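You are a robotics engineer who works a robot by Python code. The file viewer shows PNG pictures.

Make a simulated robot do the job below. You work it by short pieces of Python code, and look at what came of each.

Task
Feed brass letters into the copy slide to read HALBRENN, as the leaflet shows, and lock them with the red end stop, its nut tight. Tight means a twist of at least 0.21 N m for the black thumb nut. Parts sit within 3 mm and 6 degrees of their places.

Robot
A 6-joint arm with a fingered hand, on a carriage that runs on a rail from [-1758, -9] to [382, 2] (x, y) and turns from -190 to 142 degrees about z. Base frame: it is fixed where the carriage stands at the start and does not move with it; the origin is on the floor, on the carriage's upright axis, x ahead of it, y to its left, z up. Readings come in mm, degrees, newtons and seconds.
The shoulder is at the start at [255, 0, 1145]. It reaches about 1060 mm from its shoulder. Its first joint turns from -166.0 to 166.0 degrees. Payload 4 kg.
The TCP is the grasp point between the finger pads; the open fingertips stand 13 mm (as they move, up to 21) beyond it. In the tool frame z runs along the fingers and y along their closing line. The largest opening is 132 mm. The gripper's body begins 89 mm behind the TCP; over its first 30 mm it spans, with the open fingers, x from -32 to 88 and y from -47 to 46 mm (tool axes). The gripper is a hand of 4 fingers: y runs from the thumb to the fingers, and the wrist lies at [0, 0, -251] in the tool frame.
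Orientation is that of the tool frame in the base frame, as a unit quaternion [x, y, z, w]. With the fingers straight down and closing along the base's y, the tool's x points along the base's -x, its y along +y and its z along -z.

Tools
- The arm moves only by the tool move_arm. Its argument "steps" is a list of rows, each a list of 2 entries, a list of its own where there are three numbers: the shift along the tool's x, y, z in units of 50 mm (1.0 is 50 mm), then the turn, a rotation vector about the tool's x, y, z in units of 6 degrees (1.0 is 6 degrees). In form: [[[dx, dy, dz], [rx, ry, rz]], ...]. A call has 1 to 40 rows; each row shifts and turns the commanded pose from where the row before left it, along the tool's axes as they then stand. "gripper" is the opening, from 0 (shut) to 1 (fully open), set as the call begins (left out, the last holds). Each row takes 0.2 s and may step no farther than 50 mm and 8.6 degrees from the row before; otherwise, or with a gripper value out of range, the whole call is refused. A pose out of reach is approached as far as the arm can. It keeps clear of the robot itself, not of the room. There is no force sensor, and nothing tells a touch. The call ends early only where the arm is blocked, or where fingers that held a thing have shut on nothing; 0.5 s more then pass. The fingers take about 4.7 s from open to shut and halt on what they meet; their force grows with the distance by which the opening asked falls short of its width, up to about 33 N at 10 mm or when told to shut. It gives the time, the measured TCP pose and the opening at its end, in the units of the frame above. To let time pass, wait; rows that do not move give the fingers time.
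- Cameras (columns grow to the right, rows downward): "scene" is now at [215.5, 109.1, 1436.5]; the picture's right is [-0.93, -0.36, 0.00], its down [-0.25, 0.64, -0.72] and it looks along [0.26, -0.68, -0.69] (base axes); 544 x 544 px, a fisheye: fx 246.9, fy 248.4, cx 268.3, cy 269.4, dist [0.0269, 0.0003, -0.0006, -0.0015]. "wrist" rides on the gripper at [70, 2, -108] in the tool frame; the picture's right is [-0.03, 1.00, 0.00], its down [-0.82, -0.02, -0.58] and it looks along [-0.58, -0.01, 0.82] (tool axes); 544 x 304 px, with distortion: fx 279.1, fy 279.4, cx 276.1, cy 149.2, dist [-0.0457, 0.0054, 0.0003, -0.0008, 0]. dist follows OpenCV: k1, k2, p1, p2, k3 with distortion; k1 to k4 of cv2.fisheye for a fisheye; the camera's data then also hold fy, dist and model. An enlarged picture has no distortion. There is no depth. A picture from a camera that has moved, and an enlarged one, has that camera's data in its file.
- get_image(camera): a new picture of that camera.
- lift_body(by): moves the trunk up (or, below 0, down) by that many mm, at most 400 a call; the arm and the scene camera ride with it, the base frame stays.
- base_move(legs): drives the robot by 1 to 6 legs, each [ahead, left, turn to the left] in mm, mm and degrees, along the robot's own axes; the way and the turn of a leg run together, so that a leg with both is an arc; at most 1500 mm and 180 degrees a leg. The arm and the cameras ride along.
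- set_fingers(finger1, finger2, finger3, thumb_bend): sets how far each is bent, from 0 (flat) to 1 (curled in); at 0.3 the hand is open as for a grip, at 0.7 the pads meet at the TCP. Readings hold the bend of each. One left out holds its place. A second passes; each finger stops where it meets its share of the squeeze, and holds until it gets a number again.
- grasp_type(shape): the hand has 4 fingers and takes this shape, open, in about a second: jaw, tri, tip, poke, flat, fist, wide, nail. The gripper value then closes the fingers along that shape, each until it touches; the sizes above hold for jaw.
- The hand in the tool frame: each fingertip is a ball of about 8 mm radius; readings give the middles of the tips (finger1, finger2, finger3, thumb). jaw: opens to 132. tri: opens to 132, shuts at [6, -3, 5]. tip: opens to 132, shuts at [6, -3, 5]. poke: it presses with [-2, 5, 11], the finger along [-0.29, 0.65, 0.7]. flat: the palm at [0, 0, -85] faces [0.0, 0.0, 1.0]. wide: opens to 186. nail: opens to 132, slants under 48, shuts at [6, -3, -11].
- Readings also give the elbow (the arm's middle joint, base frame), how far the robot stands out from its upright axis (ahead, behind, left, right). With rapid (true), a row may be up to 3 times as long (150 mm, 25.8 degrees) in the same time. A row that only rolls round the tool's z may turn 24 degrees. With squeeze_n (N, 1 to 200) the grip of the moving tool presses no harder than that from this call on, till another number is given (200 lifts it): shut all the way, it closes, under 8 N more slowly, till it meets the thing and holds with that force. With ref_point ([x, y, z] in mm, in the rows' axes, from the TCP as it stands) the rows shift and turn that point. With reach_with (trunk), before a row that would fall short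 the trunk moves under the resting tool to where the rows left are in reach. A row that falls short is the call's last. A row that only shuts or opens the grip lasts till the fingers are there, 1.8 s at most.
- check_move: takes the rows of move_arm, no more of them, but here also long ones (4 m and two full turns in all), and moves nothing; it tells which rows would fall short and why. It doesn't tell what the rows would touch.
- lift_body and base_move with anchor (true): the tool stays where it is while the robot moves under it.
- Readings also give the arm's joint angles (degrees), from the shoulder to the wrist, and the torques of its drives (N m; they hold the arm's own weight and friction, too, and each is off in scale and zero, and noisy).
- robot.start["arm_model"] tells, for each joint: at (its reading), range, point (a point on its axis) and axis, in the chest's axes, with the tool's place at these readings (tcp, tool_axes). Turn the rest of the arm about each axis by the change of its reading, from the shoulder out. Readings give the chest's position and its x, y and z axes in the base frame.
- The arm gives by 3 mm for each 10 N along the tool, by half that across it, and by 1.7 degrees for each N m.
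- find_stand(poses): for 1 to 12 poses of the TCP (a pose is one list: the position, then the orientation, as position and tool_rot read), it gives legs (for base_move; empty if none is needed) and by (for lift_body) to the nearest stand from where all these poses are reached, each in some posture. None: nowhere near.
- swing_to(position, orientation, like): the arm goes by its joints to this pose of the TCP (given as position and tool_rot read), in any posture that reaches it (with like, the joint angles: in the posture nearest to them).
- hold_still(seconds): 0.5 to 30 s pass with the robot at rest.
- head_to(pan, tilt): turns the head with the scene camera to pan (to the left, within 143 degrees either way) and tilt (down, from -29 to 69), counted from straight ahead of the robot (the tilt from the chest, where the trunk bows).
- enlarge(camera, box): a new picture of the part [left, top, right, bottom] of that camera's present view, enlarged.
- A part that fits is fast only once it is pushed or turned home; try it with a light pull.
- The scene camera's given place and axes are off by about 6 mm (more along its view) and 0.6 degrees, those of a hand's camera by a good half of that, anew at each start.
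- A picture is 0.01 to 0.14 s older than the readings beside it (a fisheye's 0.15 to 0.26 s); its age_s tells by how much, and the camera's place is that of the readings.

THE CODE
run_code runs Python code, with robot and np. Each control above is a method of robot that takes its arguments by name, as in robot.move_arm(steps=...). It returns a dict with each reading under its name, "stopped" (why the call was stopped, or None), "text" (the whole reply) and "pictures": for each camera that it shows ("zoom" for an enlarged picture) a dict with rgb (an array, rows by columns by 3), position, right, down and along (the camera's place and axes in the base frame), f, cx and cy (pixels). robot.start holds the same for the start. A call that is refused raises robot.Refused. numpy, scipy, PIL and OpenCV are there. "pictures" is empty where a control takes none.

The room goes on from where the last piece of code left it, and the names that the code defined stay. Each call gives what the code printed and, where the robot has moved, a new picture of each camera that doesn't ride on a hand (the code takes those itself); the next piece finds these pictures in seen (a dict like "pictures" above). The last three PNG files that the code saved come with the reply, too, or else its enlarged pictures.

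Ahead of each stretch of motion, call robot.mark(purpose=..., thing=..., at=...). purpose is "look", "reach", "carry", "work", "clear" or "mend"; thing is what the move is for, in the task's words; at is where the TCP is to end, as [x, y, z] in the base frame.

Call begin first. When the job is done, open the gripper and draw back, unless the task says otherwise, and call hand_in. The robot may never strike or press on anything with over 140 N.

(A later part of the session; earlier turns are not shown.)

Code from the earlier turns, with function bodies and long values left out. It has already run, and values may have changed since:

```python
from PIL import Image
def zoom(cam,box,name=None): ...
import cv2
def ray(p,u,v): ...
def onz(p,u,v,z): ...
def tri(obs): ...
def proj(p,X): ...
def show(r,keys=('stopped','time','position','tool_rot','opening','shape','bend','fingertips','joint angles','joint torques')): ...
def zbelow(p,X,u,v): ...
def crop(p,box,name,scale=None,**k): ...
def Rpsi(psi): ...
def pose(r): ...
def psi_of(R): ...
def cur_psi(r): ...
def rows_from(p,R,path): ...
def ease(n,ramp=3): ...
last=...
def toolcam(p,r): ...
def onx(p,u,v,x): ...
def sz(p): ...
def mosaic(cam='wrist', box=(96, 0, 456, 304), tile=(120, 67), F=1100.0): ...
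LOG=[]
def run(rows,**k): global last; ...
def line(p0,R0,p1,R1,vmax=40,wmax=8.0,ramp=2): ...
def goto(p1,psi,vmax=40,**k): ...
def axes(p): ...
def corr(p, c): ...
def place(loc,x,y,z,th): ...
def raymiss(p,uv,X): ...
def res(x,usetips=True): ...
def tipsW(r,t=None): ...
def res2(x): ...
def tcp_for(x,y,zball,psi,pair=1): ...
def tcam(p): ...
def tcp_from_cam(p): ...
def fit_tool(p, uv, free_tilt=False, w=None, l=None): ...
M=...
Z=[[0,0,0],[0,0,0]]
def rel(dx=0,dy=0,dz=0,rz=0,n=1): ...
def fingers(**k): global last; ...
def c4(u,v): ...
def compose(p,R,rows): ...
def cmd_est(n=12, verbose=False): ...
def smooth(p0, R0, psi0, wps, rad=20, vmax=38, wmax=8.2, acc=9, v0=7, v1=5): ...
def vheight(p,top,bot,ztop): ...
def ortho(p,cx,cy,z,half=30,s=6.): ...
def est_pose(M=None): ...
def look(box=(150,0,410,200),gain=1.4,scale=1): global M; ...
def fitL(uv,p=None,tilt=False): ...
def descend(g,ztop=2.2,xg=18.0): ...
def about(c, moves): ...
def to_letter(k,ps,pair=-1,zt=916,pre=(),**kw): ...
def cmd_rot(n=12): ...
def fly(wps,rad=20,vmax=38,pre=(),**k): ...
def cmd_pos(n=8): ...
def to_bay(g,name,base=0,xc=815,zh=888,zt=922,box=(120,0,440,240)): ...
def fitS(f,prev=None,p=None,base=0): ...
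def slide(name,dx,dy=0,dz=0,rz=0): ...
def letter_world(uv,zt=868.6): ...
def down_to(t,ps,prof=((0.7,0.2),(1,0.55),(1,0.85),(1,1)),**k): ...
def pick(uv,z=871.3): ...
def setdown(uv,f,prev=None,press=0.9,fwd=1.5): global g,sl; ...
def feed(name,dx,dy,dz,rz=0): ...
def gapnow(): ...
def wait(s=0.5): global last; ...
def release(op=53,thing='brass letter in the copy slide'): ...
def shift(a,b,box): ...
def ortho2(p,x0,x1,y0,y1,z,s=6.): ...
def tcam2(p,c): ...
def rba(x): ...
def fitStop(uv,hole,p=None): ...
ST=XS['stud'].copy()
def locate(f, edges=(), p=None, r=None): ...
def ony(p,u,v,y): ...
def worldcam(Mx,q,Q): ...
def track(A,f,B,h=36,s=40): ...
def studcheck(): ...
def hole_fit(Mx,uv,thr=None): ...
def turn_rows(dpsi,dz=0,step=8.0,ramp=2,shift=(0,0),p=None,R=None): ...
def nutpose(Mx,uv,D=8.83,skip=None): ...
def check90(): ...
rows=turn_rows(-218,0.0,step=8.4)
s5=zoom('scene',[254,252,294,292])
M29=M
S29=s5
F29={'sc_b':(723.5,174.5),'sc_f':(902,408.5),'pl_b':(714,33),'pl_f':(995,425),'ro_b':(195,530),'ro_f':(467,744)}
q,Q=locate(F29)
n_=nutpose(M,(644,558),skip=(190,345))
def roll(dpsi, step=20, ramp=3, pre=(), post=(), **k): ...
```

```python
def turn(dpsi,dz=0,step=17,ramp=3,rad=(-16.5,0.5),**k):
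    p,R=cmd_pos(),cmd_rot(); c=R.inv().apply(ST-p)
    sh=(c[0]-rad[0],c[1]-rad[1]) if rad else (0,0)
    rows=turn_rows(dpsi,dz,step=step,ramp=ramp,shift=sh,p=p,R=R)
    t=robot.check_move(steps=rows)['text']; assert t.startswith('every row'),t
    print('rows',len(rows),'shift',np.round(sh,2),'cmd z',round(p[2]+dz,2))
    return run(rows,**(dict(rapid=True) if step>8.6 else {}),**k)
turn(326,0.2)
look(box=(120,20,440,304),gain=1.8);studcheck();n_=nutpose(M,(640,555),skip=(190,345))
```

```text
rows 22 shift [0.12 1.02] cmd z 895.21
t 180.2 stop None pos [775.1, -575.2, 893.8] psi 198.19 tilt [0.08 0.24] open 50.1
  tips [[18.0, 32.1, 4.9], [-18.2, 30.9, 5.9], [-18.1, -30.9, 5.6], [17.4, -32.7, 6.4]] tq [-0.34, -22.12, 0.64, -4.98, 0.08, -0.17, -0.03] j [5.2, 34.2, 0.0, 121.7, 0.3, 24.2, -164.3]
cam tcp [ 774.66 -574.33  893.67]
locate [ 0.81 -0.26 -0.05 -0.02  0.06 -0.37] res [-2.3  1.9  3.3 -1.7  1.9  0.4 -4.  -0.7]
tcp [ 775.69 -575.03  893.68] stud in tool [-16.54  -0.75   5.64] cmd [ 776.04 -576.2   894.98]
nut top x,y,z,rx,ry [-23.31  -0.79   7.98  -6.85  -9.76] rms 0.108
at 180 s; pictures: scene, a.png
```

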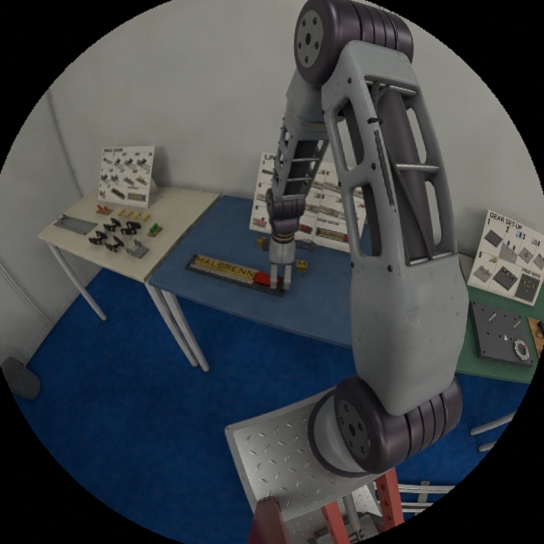

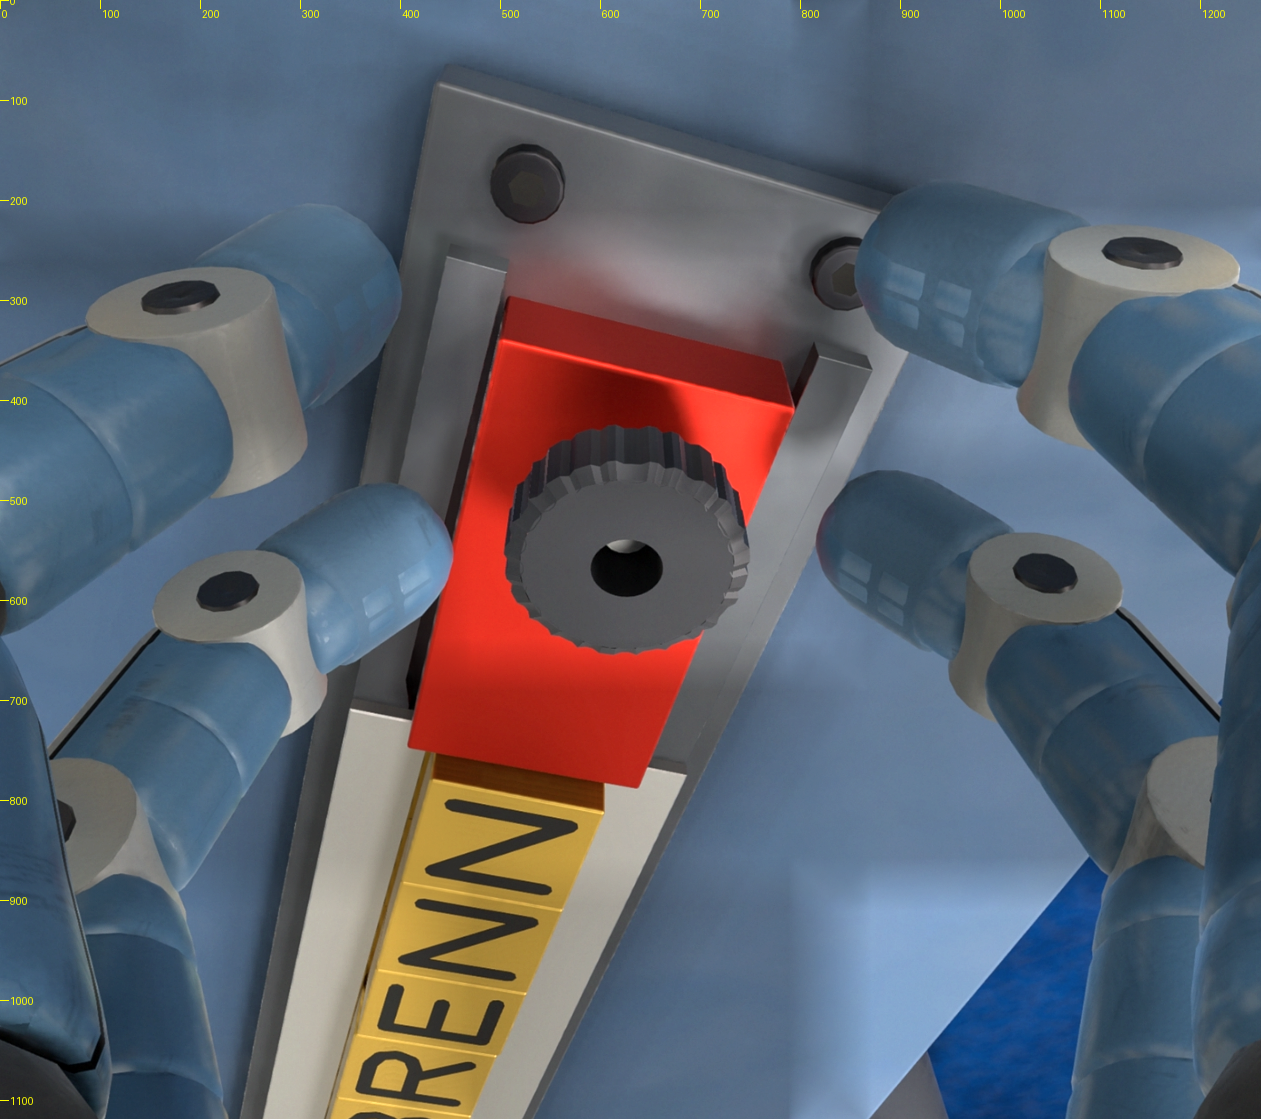

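```python
M30=M
nutpose(M,(627,567),skip=(190,345))
def endcheck():
    global n_
    look(box=(120,20,440,304),gain=1.8)
    q,Q=locate(track(M29,F29,M,h=25,s=30)); s=Q.inv().apply(ST-q)
    g=M['rgb'].astype(float).mean(2)[500:620,580:700]; m=cv2.GaussianBlur(g,(0,0),9); j,i=np.unravel_index(m.argmin(),m.shape)
    print('tcp',q,'stud in tool',s,'dark',(580+i,500+j),'cmd',cmd_pos())
    s5=zoom('scene',[254,252,294,292]); crop(s5,[100,150,460,450],'b.png',scale=2.7,gain=2.4)
    try: print('nut shift px',shift(S29,s5,(245,290,300,325)))
    except Exception as e: print('ecc failed')
    return q,Q,s5
fingers(finger2=0.66,finger3=0.66)
robot.mark(purpose='work',thing='black thumb nut',at=[782,-584,893.5])
turn(-326,-1.6,step=14,rad=None)
q,Q,S31=endcheck();M31=M
```

```text
nut top x,y,z,rx,ry [-18.38  -0.96   1.2   -0.     0.19] rms 0.011
t 181.5 stop None pos [775.5, -575.5, 895.2] open 50.1 bend [0.55, 0.63, 0.61, 0.55] 
  tips [[18.0, 32.1, 4.9], [-18.4, 18.9, 8.1], [-17.7, -21.3, 6.6], [17.4, -32.7, 6.4]] tq [-0.37, -21.23, 0.23, -5.45, 0.04, -0.35, 0.02]
rows 26 shift [0 0] cmd z 893.65
t 187.1 stop None pos [781.2, -584.7, 893.1] psi -127.79 tilt [0.21 0.36] open 50.1
  tips [[18.0, 32.1, 4.9], [-18.2, 19.5, 7.0], [-17.8, -19.9, 7.3], [17.4, -32.7, 6.4]] tq [-0.88, -21.63, 0.36, -5.92, 0.5, -0.58, 0.03] j [5.2, 35.3, 0.0, 119.7, 0.8, 25.3, 161.3]
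cam tcp [ 781.08 -584.83  892.16]
locate [ 0.52  0.54  0.12 -0.03 -0.03  0.21] res [ 0.9 -0.2  0.3 -0.6 -1.2 -1.2 -1.4  1.9 -0.1  1.4  1.8 -0.9]
tcp [ 781.65 -584.23  892.75] stud in tool [-16.85   0.37   4.82] dark (np.int64(636), np.int64(578)) cmd [ 781.72 -584.13  893.12]
nut shift px (array([-0.37,  1.01]), 0.9356866156363739)
at 187 s; pictures: scene, a.png, b.png
```

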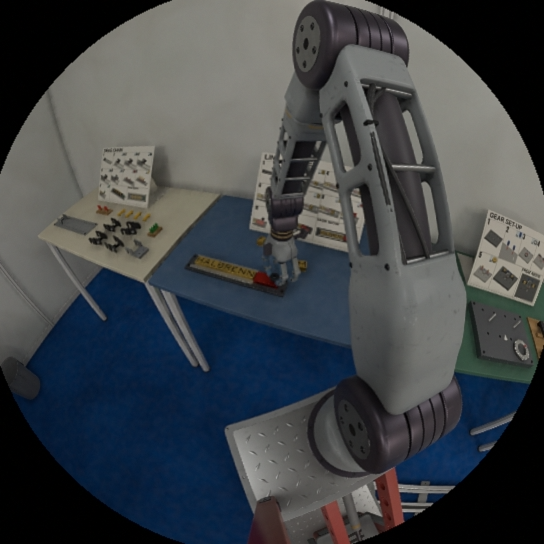

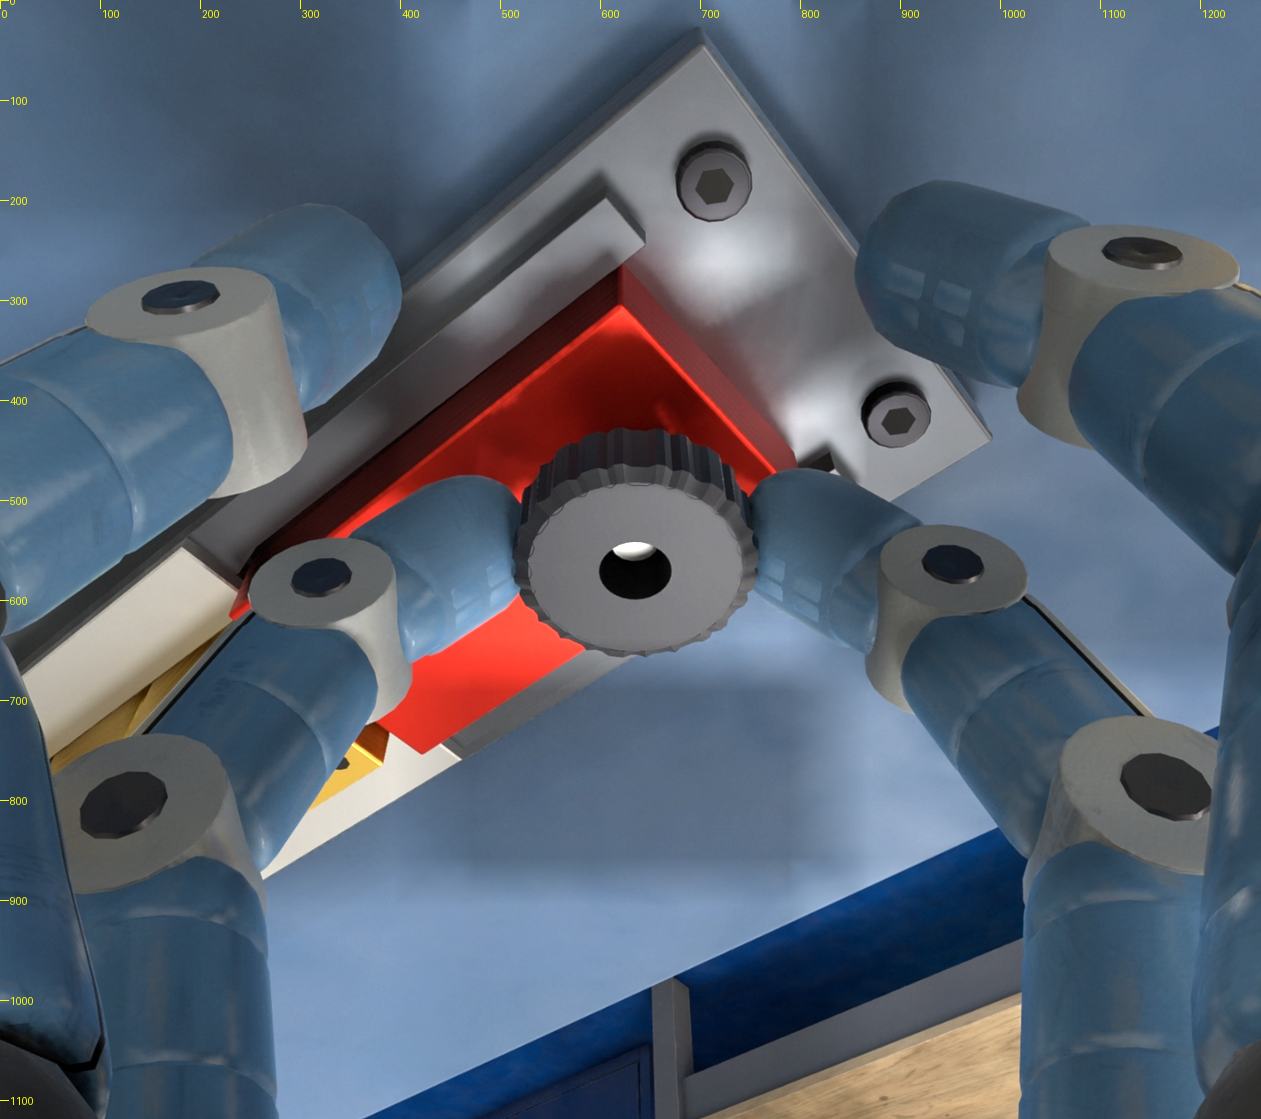

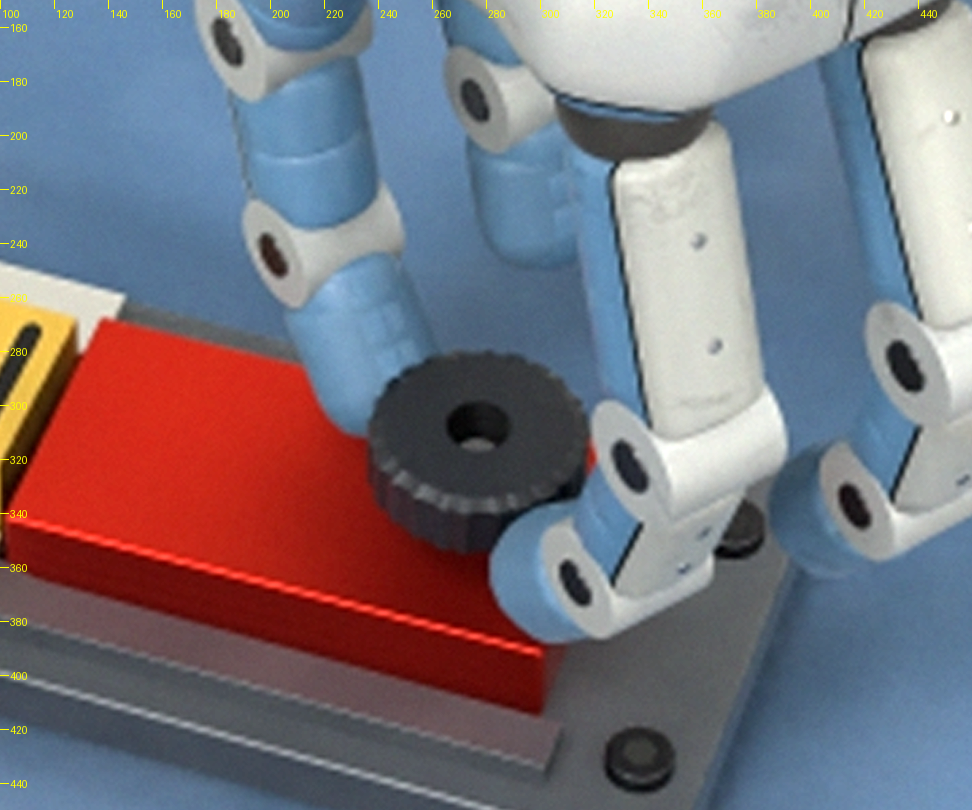

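```python
def nutz(Mx,uv,q,Q):
    n=nutpose(Mx,uv,skip=(185,355)); W=worldcam(Mx,q,Q); o=W['position']; d=q+Q.apply(n[:3])-o
    t=((ST[:2]-o[:2])@d[:2])/(d[:2]@d[:2]); X=o+t*d; print('nut top on the axis',X); return X[2]
nutz(M31,(635,571),q,Q)
def cycle(zgrip,dpsi=326,dz=-0.8,**k):
    global q,Q,S5,Mopen
    robot.mark(purpose='work',thing='black thumb nut',at=[776,-577,float(zgrip)])
    fingers(finger2=0.57,finger3=0.57)
    assert gapnow()>36
    turn(198-cur_psi(last),zgrip-cmd_pos()[2],**k)
    fingers(finger2=0.66,finger3=0.66)
    Mopen=mosaic(box=(220,110,340,200))
    robot.mark(purpose='work',thing='black thumb nut',at=[782,-584,float(zgrip+dz)])
    turn(-dpsi,dz,step=14,rad=None)
    q,Q,S5=endcheck()
cycle(895.2);M32=M
```

```text
nut top x,y,z,rx,ry [-18.5    0.07   0.74  -0.29   0.83] rms 0.013
nut top on the axis [ 791.9  -570.81  894.16]
t 188.2 stop None pos [782.1, -584.1, 891.4] open 50.1 bend [0.55, 0.56, 0.56, 0.55] 
  tips [[18.0, 32.1, 4.9], [-18.2, 31.5, 6.4], [-17.8, -32.0, 5.6], [17.4, -32.7, 6.4]] tq [-0.07, -22.83, 0.32, -5.19, 0.2, -0.12, -0.06]
rows 22 shift [-0.29 -0.06] cmd z 895.2
t 193.1 stop None pos [775.5, -576.3, 895.8] psi 197.95 tilt [-0.13  0.1 ] open 50.1
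  tips [[18.0, 32.1, 4.9], [-18.2, 31.5, 6.4], [-19.2, -31.4, 4.9], [17.4, -32.7, 6.4]] tq [-0.53, -21.8, -0.15, -4.81, 0.06, -0.12, -0.01] j [5.0, 34.2, 0.0, 121.5, -0.1, 24.5, -163.4]
t 194.1 stop None pos [775.8, -576.0, 896.2] open 50.1 bend [0.55, 0.62, 0.62, 0.55] 
  tips [[18.0, 32.1, 4.9], [-17.6, 20.9, 6.9], [-18.1, -19.4, 6.3], [17.4, -32.7, 6.4]] tq [0.26, -21.4, 0.27, -5.42, 0.14, -0.08, -0.12]
rows 26 shift [0 0] cmd z 894.07
t 199.6 stop None pos [782.6, -584.3, 894.2] psi -128.05 tilt [-0.15  0.05] open 50.1
  tips [[18.0, 32.1, 4.9], [-17.6, 20.9, 6.9], [-18.1, -19.4, 6.3], [17.4, -32.7, 6.4]] tq [0.64, -22.77, 0.53, -6.23, -0.15, -0.29, -0.08] j [4.9, 35.0, 0.0, 119.7, -0.1, 25.5, 162.8]
cam tcp [ 781.77 -584.15  894.51]
locate [0.61 1.02 0.41 0.02 0.01 0.12] res [ 0.9  0.1  0.4 -0.2 -1.3 -1.4 -1.3  2.2 -0.1  0.5  1.9 -0.7]
tcp [ 782.8  -583.21  894.76] stud in tool [-15.38   0.73   6.71] dark (np.int64(642), np.int64(558)) cmd [ 782.55 -584.17  894.87]
nut shift px (array([-0.19,  1.68]), 0.7360358605833728)
at 200 s; pictures: scene, a.png, b.png
```

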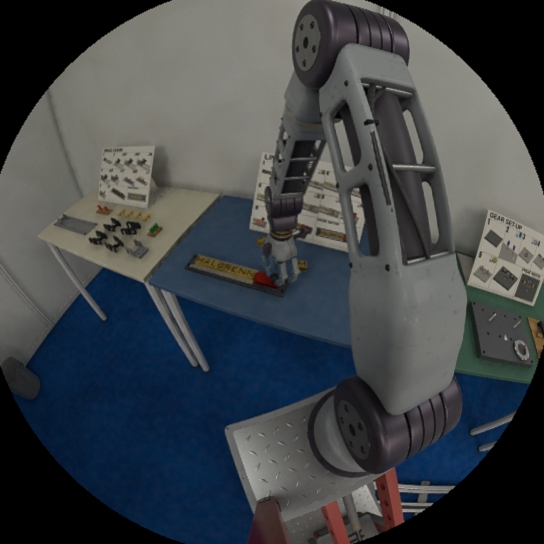

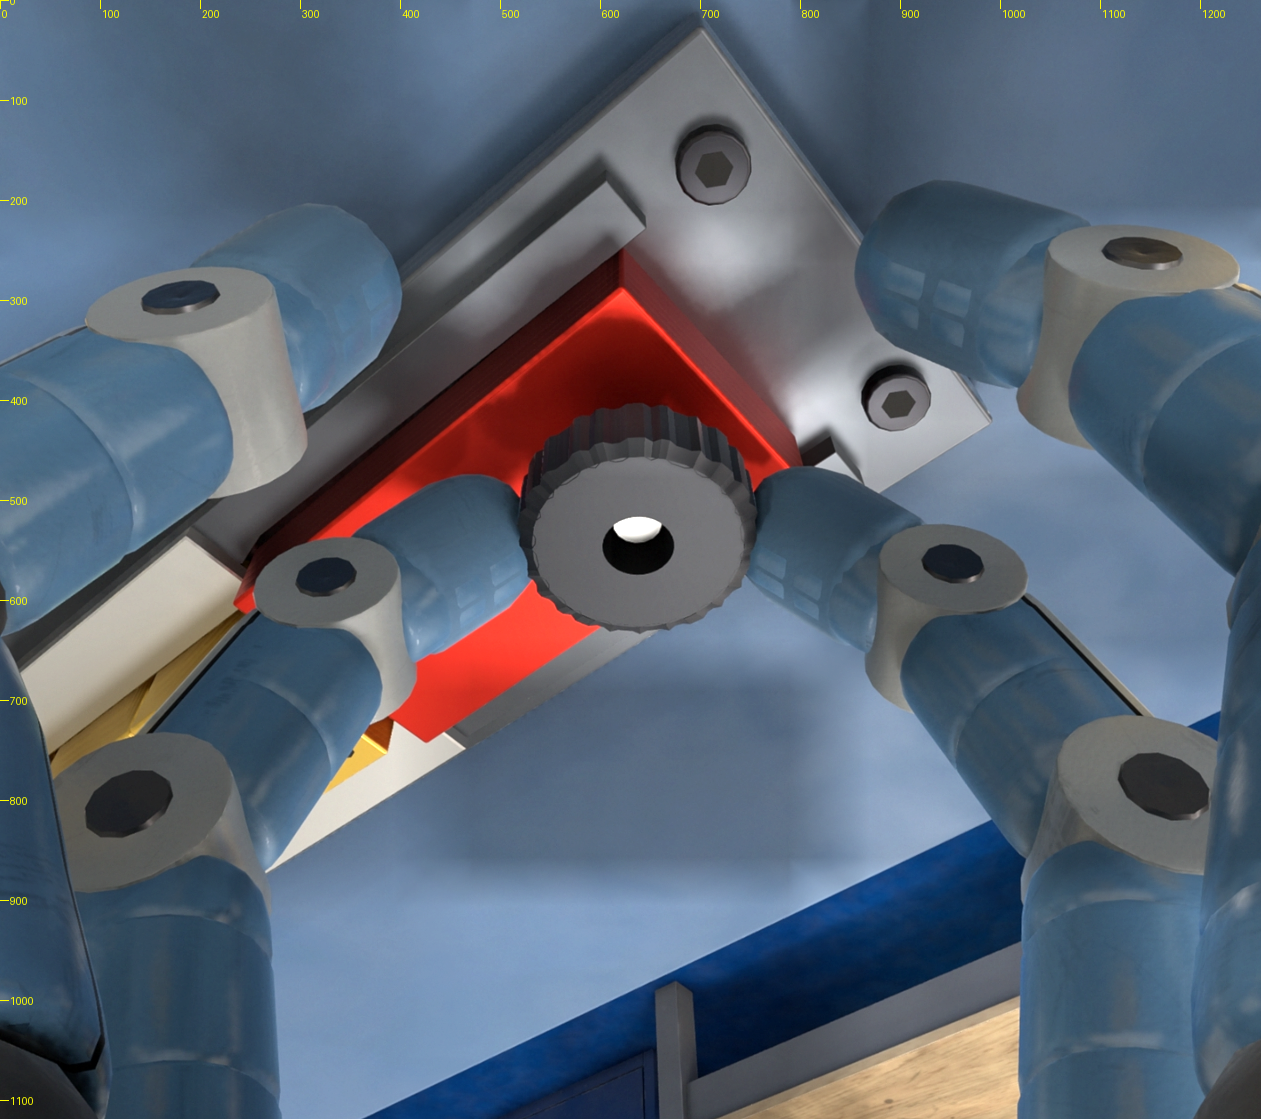

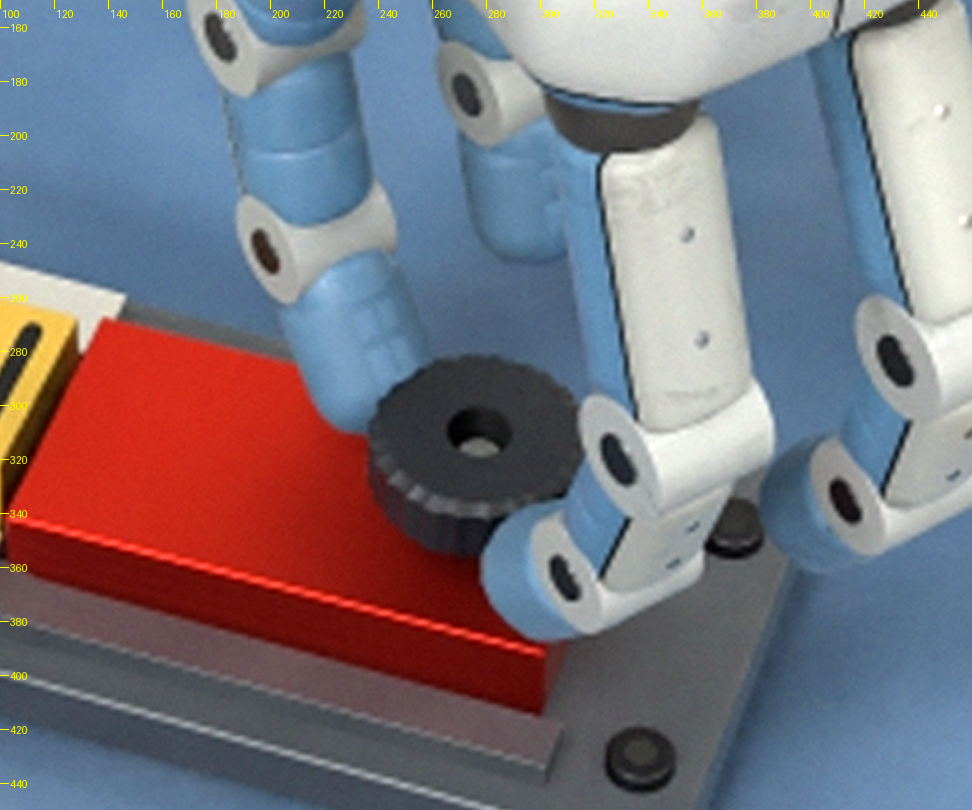

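```python
nutz(M32,(638,546),q,Q)
cycle(893.7,dz=-1.1);M33=M
crop(M,[420,300,860,700],'a.png',scale=2.0,gain=1.8)
```

```text
nut top x,y,z,rx,ry [-16.6    0.54   3.37   0.65  -0.39] rms 0.01
nut top on the axis [ 791.83 -570.76  893.02]
t 200.5 stop None pos [781.8, -585.6, 894.4] open 50.1 bend [0.55, 0.56, 0.56, 0.55] 
  tips [[18.0, 32.1, 4.9], [-17.6, 30.6, 6.1], [-18.7, -30.8, 5.8], [17.4, -32.7, 6.4]] tq [-0.47, -22.08, 0.15, -5.05, 0.15, -0.04, -0.03]
rows 22 shift [0.09 0.54] cmd z 893.7
t 205.3 stop None pos [776.3, -576.3, 892.6] psi 197.83 tilt [-0.04  0.23] open 50.1
  tips [[18.0, 32.1, 4.9], [-17.6, 30.6, 6.1], [-18.6, -31.1, 4.9], [17.4, -32.7, 6.4]] tq [-0.35, -22.62, 0.25, -4.74, 0.03, -0.05, 0.01] j [5.0, 34.5, 0.0, 121.4, 0.2, 24.2, -163.6]
t 206.5 stop None pos [776.5, -576.1, 892.7] open 50.1 bend [0.55, 0.62, 0.62, 0.55] 
  tips [[18.0, 32.1, 4.9], [-18.2, 20.0, 7.0], [-18.1, -20.0, 6.6], [17.4, -32.7, 6.4]] tq [0.35, -21.02, 0.16, -5.39, 0.05, -0.09, -0.02]
rows 26 shift [0 0] cmd z 891.97
t 212.1 stop None pos [782.3, -584.1, 892.8] psi -128.30 tilt [-0.1  -0.05] open 50.1
  tips [[18.0, 32.1, 4.9], [-17.4, 21.4, 7.4], [-18.1, -20.0, 6.6], [17.4, -32.7, 6.4]] tq [-1.12, -22.91, 0.58, -5.91, 0.32, -0.41, -0.07] j [4.9, 35.4, 0.0, 119.7, -0.3, 25.0, 163.0]
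cam tcp [ 781.69 -585.13  891.53]
locate [ 0.33  0.37 -0.94  0.    0.01  0.49] res [ 0.2 -0.4  0.5 -0.7 -2.4 -1.4 -0.8  2.4  0.9  1.2  2.5 -0.8]
tcp [ 782.33 -584.24  891.23] stud in tool [-16.49   0.94   3.15] dark (np.int64(642), np.int64(582)) cmd [ 782.12 -583.89  891.2 ]
nut shift px (array([-0.02,  1.41]), 0.47056513016418955)
at 212 s; pictures: scene, b.png, a.png
```

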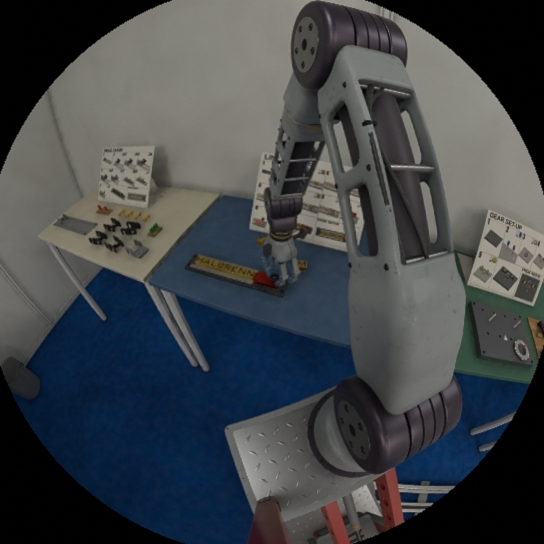

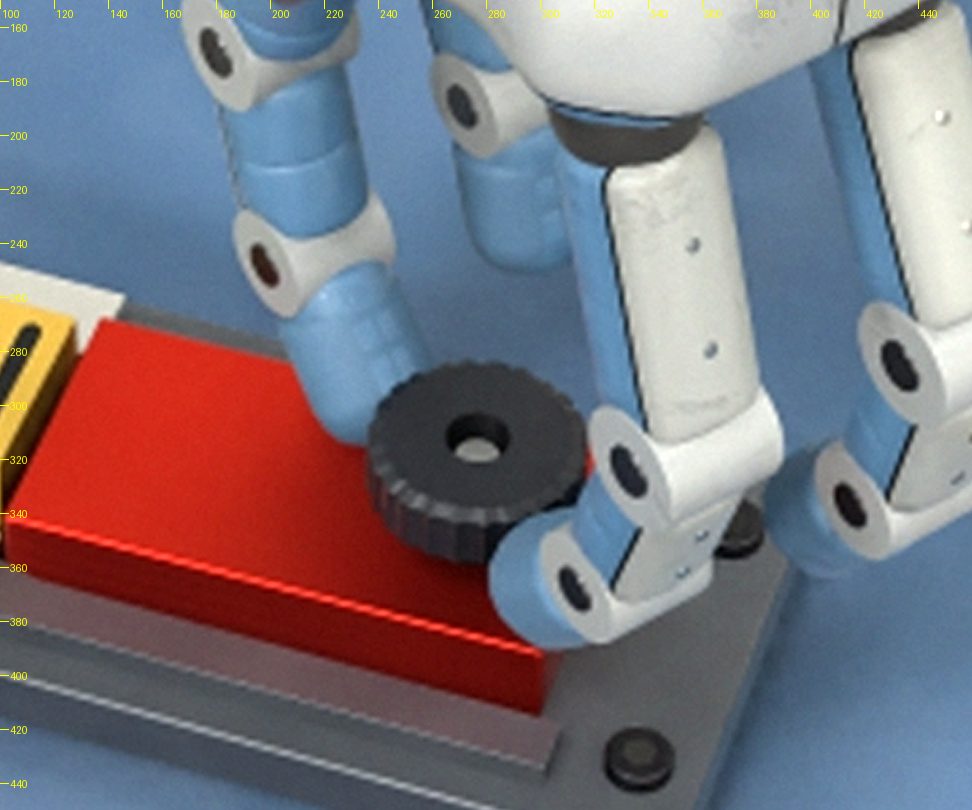

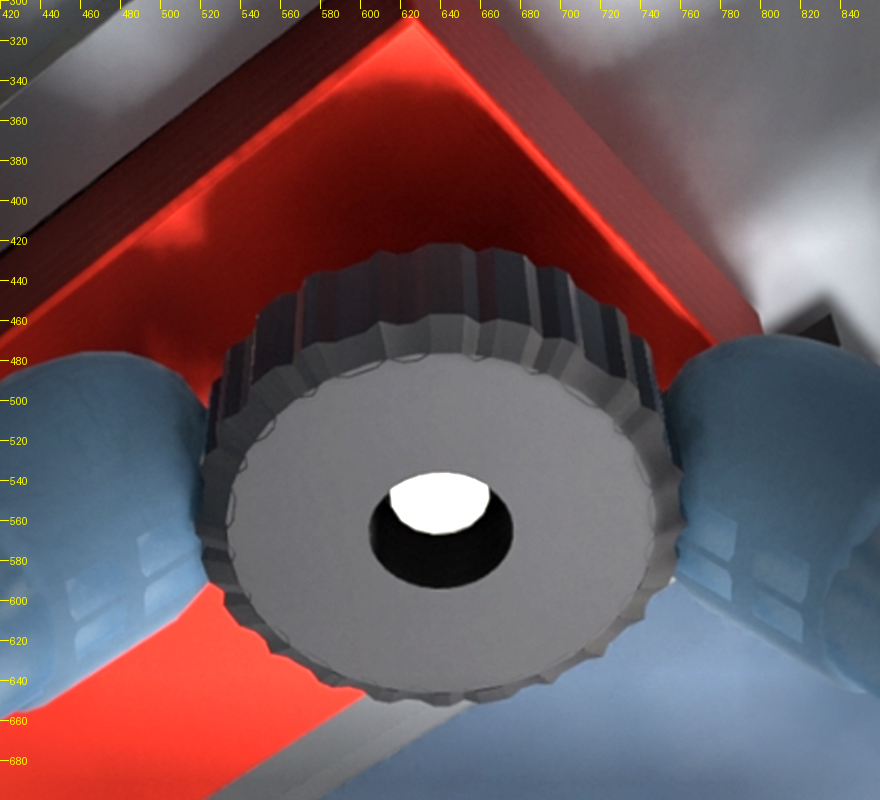

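```python
nutz(M33,(640,565),q,Q)
def regrip(zgrip,ps=198,**k):
    global Mopen
    robot.mark(purpose='work',thing='black thumb nut',at=[float(x) for x in np.r_[ST[:2]+16.5*np.array([np.cos(np.radians(ps)),np.sin(np.radians(ps))]),zgrip]])
    fingers(finger2=0.57,finger3=0.57)
    assert gapnow()>36
    turn(ps-cur_psi(last),zgrip-cmd_pos()[2],**k)
    fingers(finger2=0.67,finger3=0.67)
    Mopen=mosaic(box=(220,110,340,200))
regrip(893.3)
robot.mark(purpose='work',thing='black thumb nut',at=[782,-584,892])
turn(-170,-0.5,step=13,rad=None)
Mh=mosaic(box=(220,110,340,200))
Image.fromarray(np.clip(np.hstack([Mopen['rgb'],Mh['rgb']])*2.0,0,255).astype(np.uint8)).resize((1416,531)).save('a.png')
```

```text
nut top x,y,z,rx,ry [-18.41   0.78   1.56   0.36   0.83] rms 0.014
nut top on the axis [ 791.8  -570.73  892.12]
t 212.9 stop None pos [782.0, -584.9, 890.8] open 50.1 bend [0.55, 0.56, 0.56, 0.55] 
  tips [[18.0, 32.1, 4.9], [-18.3, 31.2, 6.3], [-18.0, -30.4, 5.6], [17.4, -32.7, 6.4]] tq [0.17, -22.18, 0.22, -5.65, 0.16, -0.1, -0.08]
rows 22 shift [-0.02  0.02] cmd z 893.3
t 217.8 stop None pos [777.5, -578.2, 893.9] psi 197.94 tilt [0.06 0.36] open 50.1
  tips [[18.0, 32.1, 4.9], [-18.3, 31.3, 6.9], [-18.0, -30.4, 5.6], [17.4, -32.7, 6.4]] tq [-0.3, -22.03, 0.27, -4.91, 0.07, -0.17, -0.04] j [5.2, 34.5, 0.0, 121.3, 0.7, 24.5, -164.4]
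t 218.7 stop None pos [777.2, -577.8, 893.8] open 50.1 bend [0.55, 0.61, 0.62, 0.55] 
  tips [[18.0, 32.1, 4.9], [-17.9, 21.1, 6.8], [-18.6, -20.5, 6.7], [17.4, -32.7, 6.4]] tq [0.49, -22.07, 0.02, -5.51, 0.25, -0.2, -0.1]
rows 16 shift [0 0] cmd z 892.45
t 222.3 stop None pos [805.5, -564.4, 893.2] psi 27.91 tilt [-0.08 -0.14] open 50.1
  tips [[18.0, 32.1, 4.9], [-17.9, 21.1, 6.8], [-18.6, -20.5, 6.7], [17.4, -32.7, 6.4]] tq [-0.91, -21.3, 0.35, -5.68, 0.48, -0.4, -0.06] j [1.0, 34.9, 0.0, 120.3, -0.4, 24.7, 10.9]
at 222 s; pictures: scene, a.png
```

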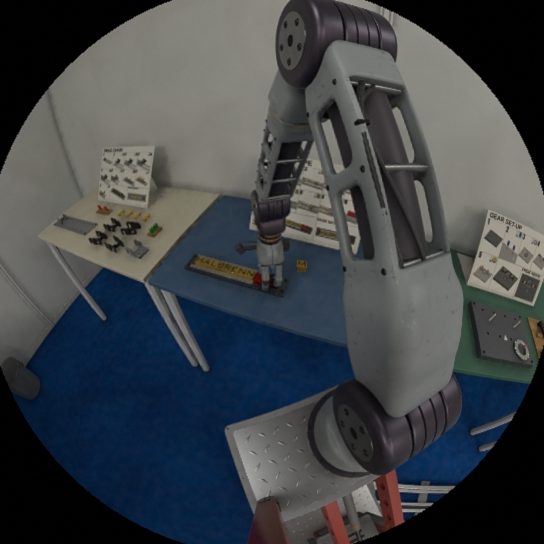

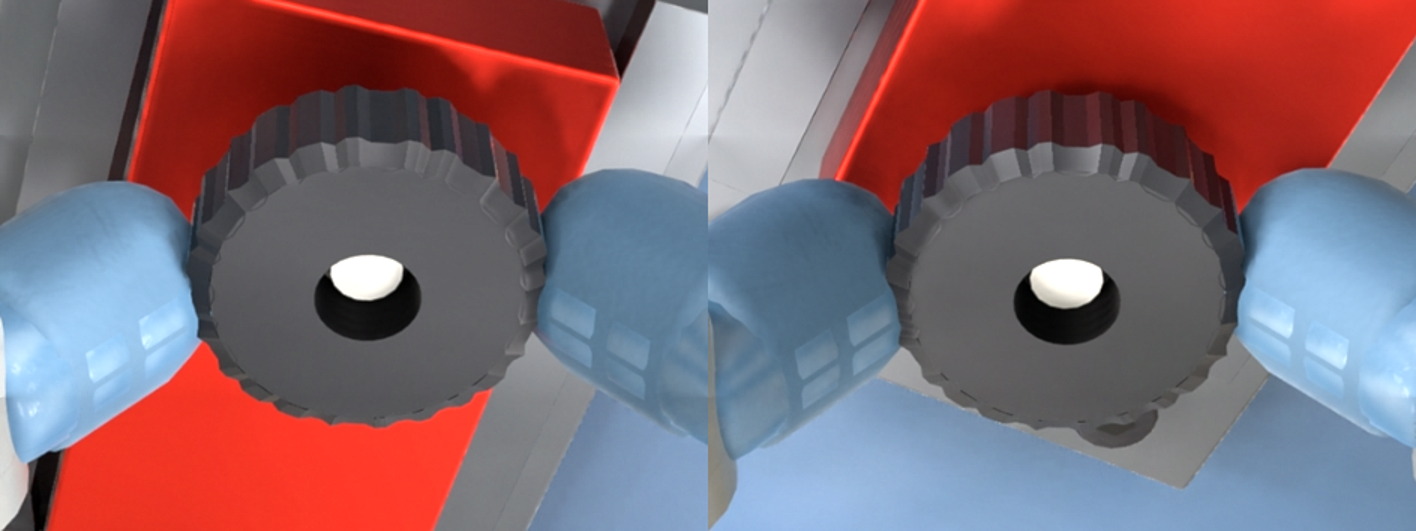

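```python
ps=-128
robot.mark(purpose='work',thing='black thumb nut',at=[float(x) for x in np.r_[ST[:2]+16*np.array([np.cos(np.radians(ps)),np.sin(np.radians(ps))]),892.7]])
turn(ps-cur_psi(last),-0.5,step=13,rad=None)
M2=mosaic(box=(220,110,340,200))
from PIL import Image
Image.fromarray(np.clip(np.hstack([Mopen['rgb'],M2['rgb']]).astype(float)*2,0,255).astype(np.uint8)).save('b.png')
```

```text
rows 14 shift [0 0] cmd z 892.57
t 225.5 stop None pos [780.6, -585.6, 892.4] psi -128.20 tilt [0.21 0.1 ] open 50.1
  tips [[18.0, 32.1, 4.9], [-17.9, 21.1, 6.8], [-18.6, -20.5, 6.7], [17.4, -32.7, 6.4]] tq [-0.24, -22.24, -0.05, -5.44, 0.17, -0.16, 0.03] j [5.3, 35.2, 0.0, 119.8, 0.5, 25.0, 161.7]
at 225 s; pictures: scene, b.png
```

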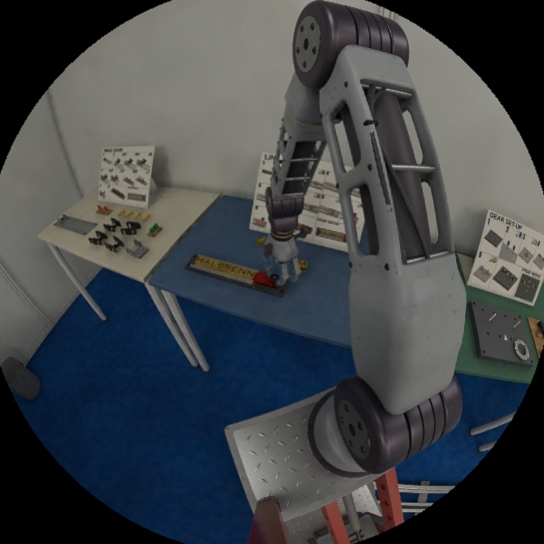

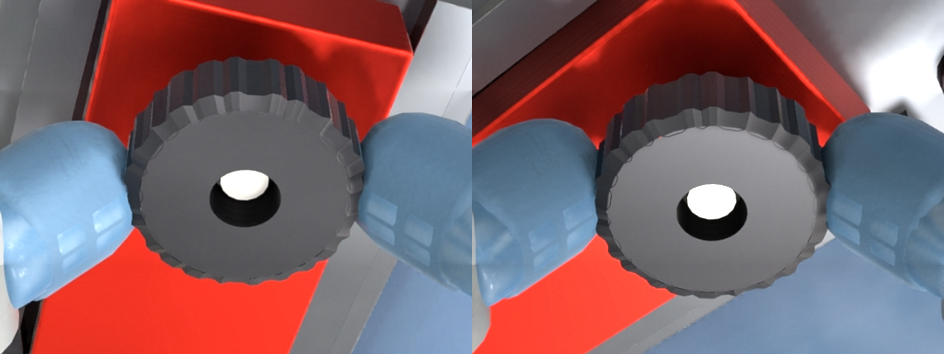

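```python
q,Q,s5=endcheck()
z5=nutz(M,(640,555),q,Q)
print([ (l[2]['time'],l[2]['joint torques'][6],l[2]['joint angles'][6]) for l in LOG[-24:]])
```

```text
cam tcp [ 779.95 -585.74  892.63]
locate [ 0.29  0.41 -0.5  -0.04 -0.02  0.62] res [ 0.  -0.1  0.6 -0.6 -2.4 -1.4 -0.5  1.6  0.5  1.7  2.9 -1. ]
tcp [ 780.56 -585.26  892.02] stud in tool [-18.35   0.11   4.04] dark (np.int64(635), np.int64(587)) cmd [ 780.56 -584.85  892.17]
nut shift px (array([-0.58,  0.71]), 0.3116652052331197)
nut top x,y,z,rx,ry [-19.97  -0.05   3.36   0.33   0.32] rms 0.019
nut top on the axis [ 791.78 -570.72  890.79]
[(162.2, -0.06, -160.7), (162.9, -0.06, -160.4), (166.4, -0.11, -52.5), (167.1, -0.13, -52.9), (167.9, -0.09, -53.1), (168.8, -0.05, -53.0), (174.6, -0.06, 161.9), (175.4, -0.11, 161.9), (180.2, -0.03, -164.3), (181.5, 0.02, -164.1), (187.1, 0.03, 161.3), (188.2, -0.06, 161.3), (193.1, -0.01, -163.4), (194.1, -0.12, -163.3), (199.6, -0.08, 162.8), (200.5, -0.03, 162.8), (205.3, 0.01, -163.6), (206.5, -0.02, -163.5), (212.1, -0.07, 163.0), (212.9, -0.08, 162.8), (217.8, -0.04, -164.4), (218.7, -0.1, -164.3), (222.3, -0.06, 10.9), (225.5, 0.03, 161.7)]
at 225 s; pictures: scene, a.png, b.png
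```

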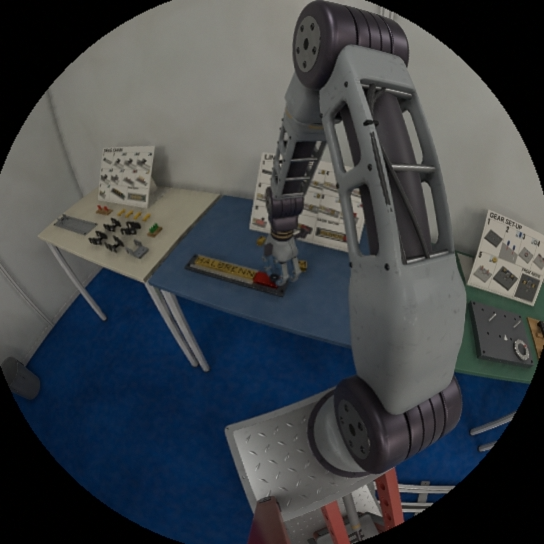

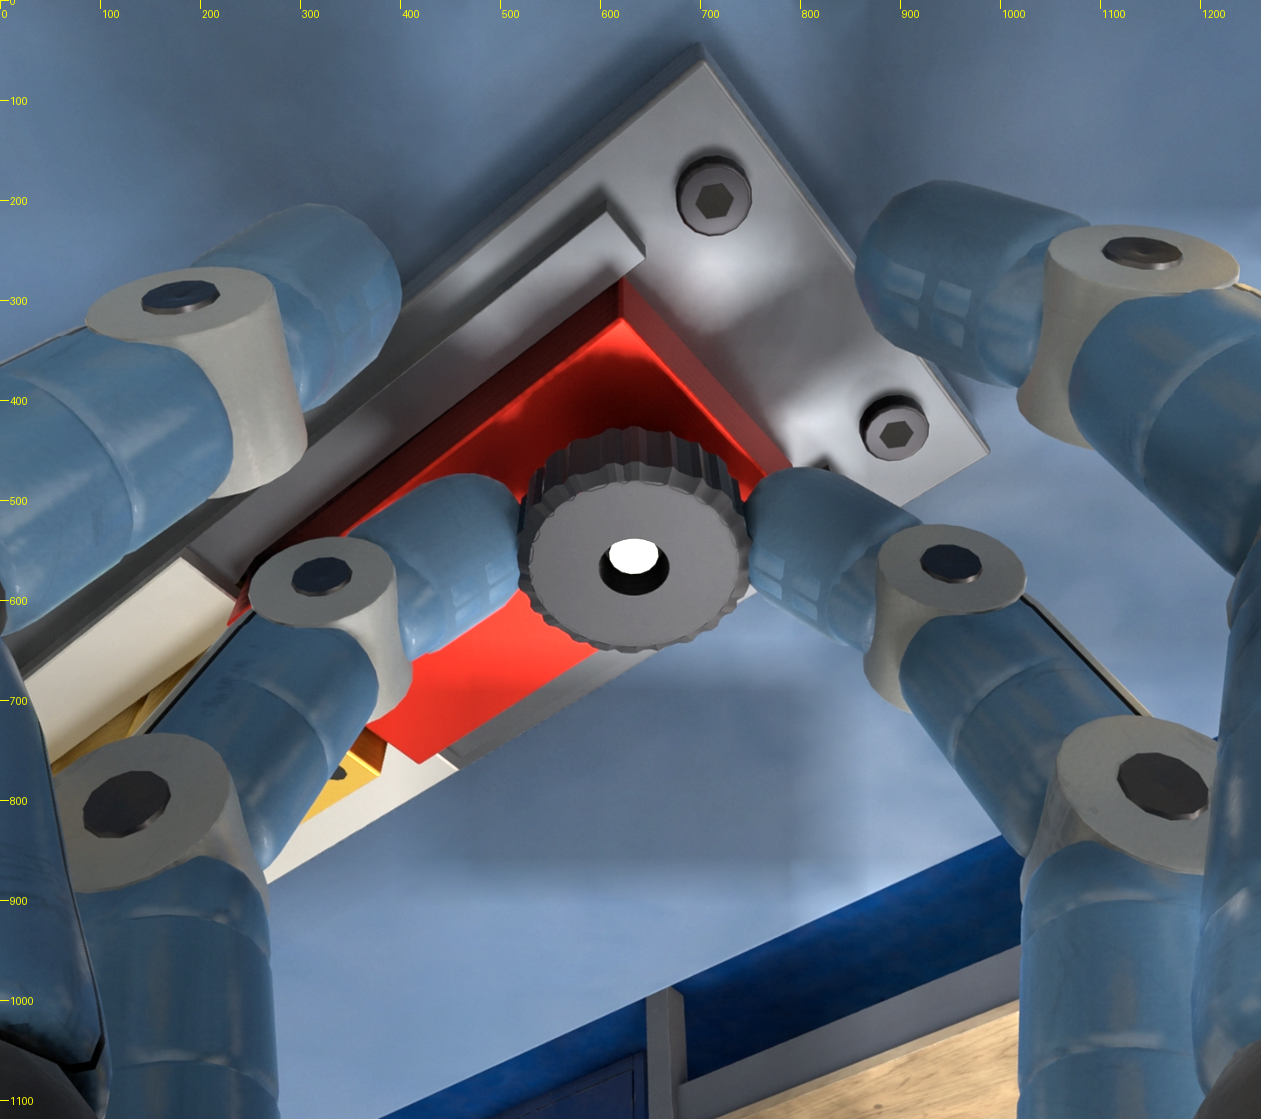

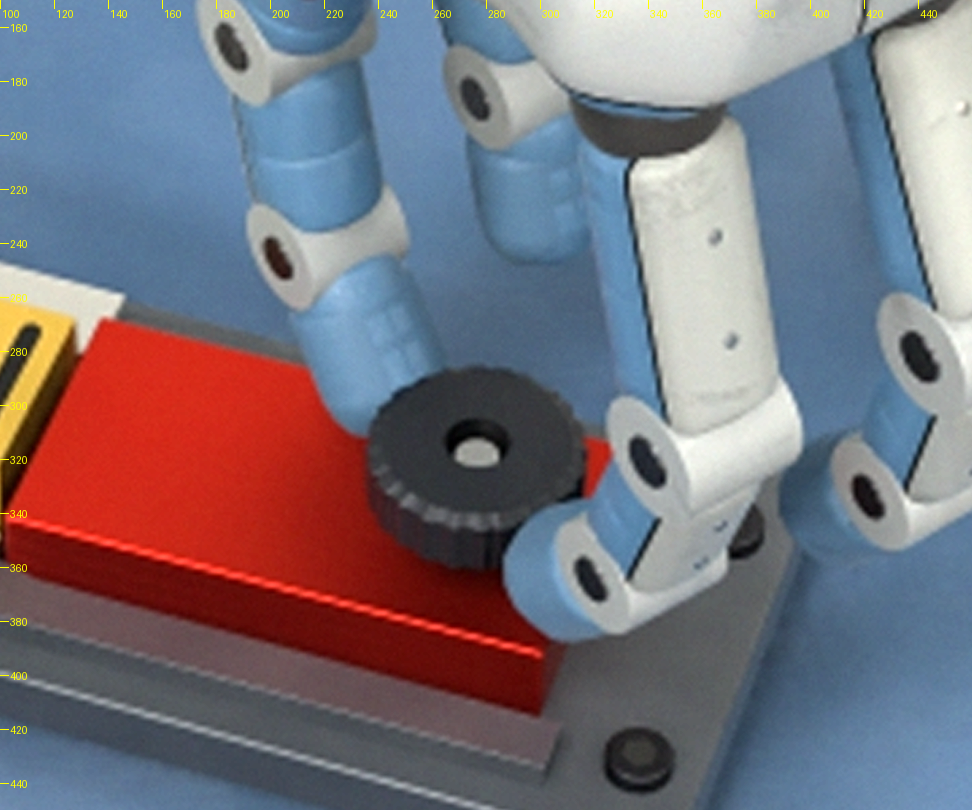

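```python
regrip(892.1)
ps=cur_psi(last)-160
robot.mark(purpose='work',thing='black thumb nut',at=[float(x) for x in np.r_[ST[:2]+16.5*np.array([np.cos(np.radians(ps)),np.sin(np.radians(ps))]),891.7]])
turn(-160,-0.4,step=13,rad=None)
M2=mosaic(box=(220,110,340,200))
Image.fromarray(np.clip(np.hstack([Mopen['rgb'],M2['rgb']]).astype(float)*2,0,255).astype(np.uint8)).save('b.png')
```

```text
t 226.4 stop None pos [781.0, -585.4, 892.3] open 50.1 bend [0.55, 0.56, 0.56, 0.55] 
  tips [[18.0, 32.1, 4.9], [-19.0, 30.9, 6.2], [-17.7, -31.2, 6.0], [17.4, -32.7, 6.4]] tq [-0.05, -22.05, -0.18, -5.38, 0.18, -0.15, -0.11]
rows 22 shift [-1.55 -0.46] cmd z 892.1
t 231.2 stop None pos [776.3, -576.4, 890.7] psi 198.06 tilt [-0.04  0.23] open 50.1
  tips [[18.0, 32.1, 4.9], [-18.4, 31.0, 5.0], [-18.7, -31.4, 4.6], [17.4, -32.7, 6.4]] tq [-0.21, -22.45, 0.22, -5.65, 0.06, 0.05, -0.08] j [5.0, 34.7, 0.0, 121.5, 0.2, 23.9, -163.9]
t 232.1 stop None pos [776.3, -576.5, 891.1] open 50.1 bend [0.55, 0.62, 0.62, 0.55] 
  tips [[18.0, 32.1, 4.9], [-18.1, 19.5, 6.6], [-17.3, -20.1, 6.7], [17.4, -32.7, 6.4]] tq [-0.12, -21.27, 0.49, -5.08, 0.23, 0.07, -0.09]
rows 15 shift [0 0] cmd z 891.5
t 235.5 stop None pos [806.2, -559.2, 892.8] psi 38.17 tilt [ 0.25 -0.03] open 50.1
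  tips [[18.0, 32.1, 4.9], [-18.2, 19.7, 8.3], [-17.3, -20.1, 6.7], [17.4, -32.7, 6.4]] tq [0.11, -22.36, 0.18, -5.33, 0.11, -0.07, 0.11] j [1.0, 34.8, 0.0, 121.0, 0.1, 23.9, 0.2]
at 235 s; pictures: scene, b.png
```

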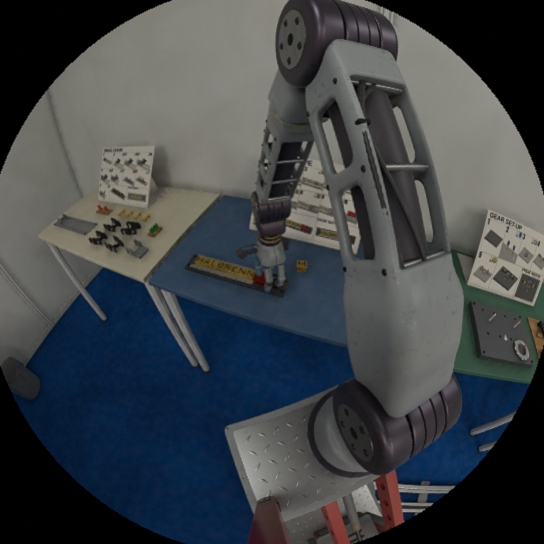

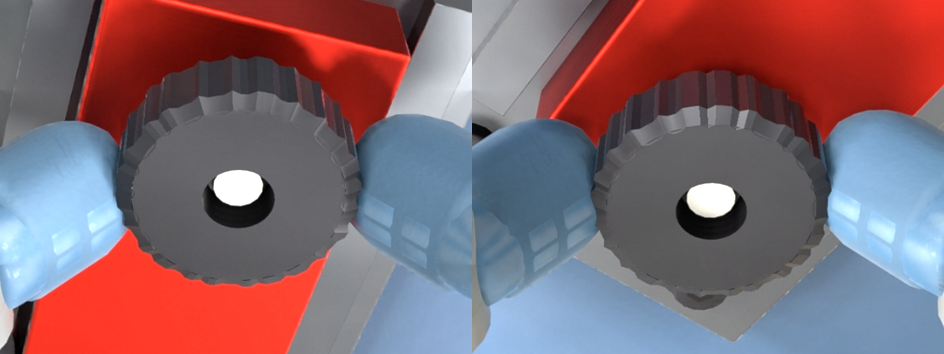

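```python
r=robot.get_image(camera='wrist'); print(r.keys()); print(r['text'])
r=robot.check_move(steps=[Z]); print(r.keys())
look(box=(120,20,440,304),gain=1.8)
```

```text
dict_keys(['stopped', 'text', 'taken', 'pictures'])
taken
dict_keys(['stopped', 'text', 'every row is in reach', 'fingertips at the last pose, as now bent (base frame)', 'pictures'])
cam tcp [ 805.85 -560.41  892.78]
at 235 s; pictures: scene, a.png
```

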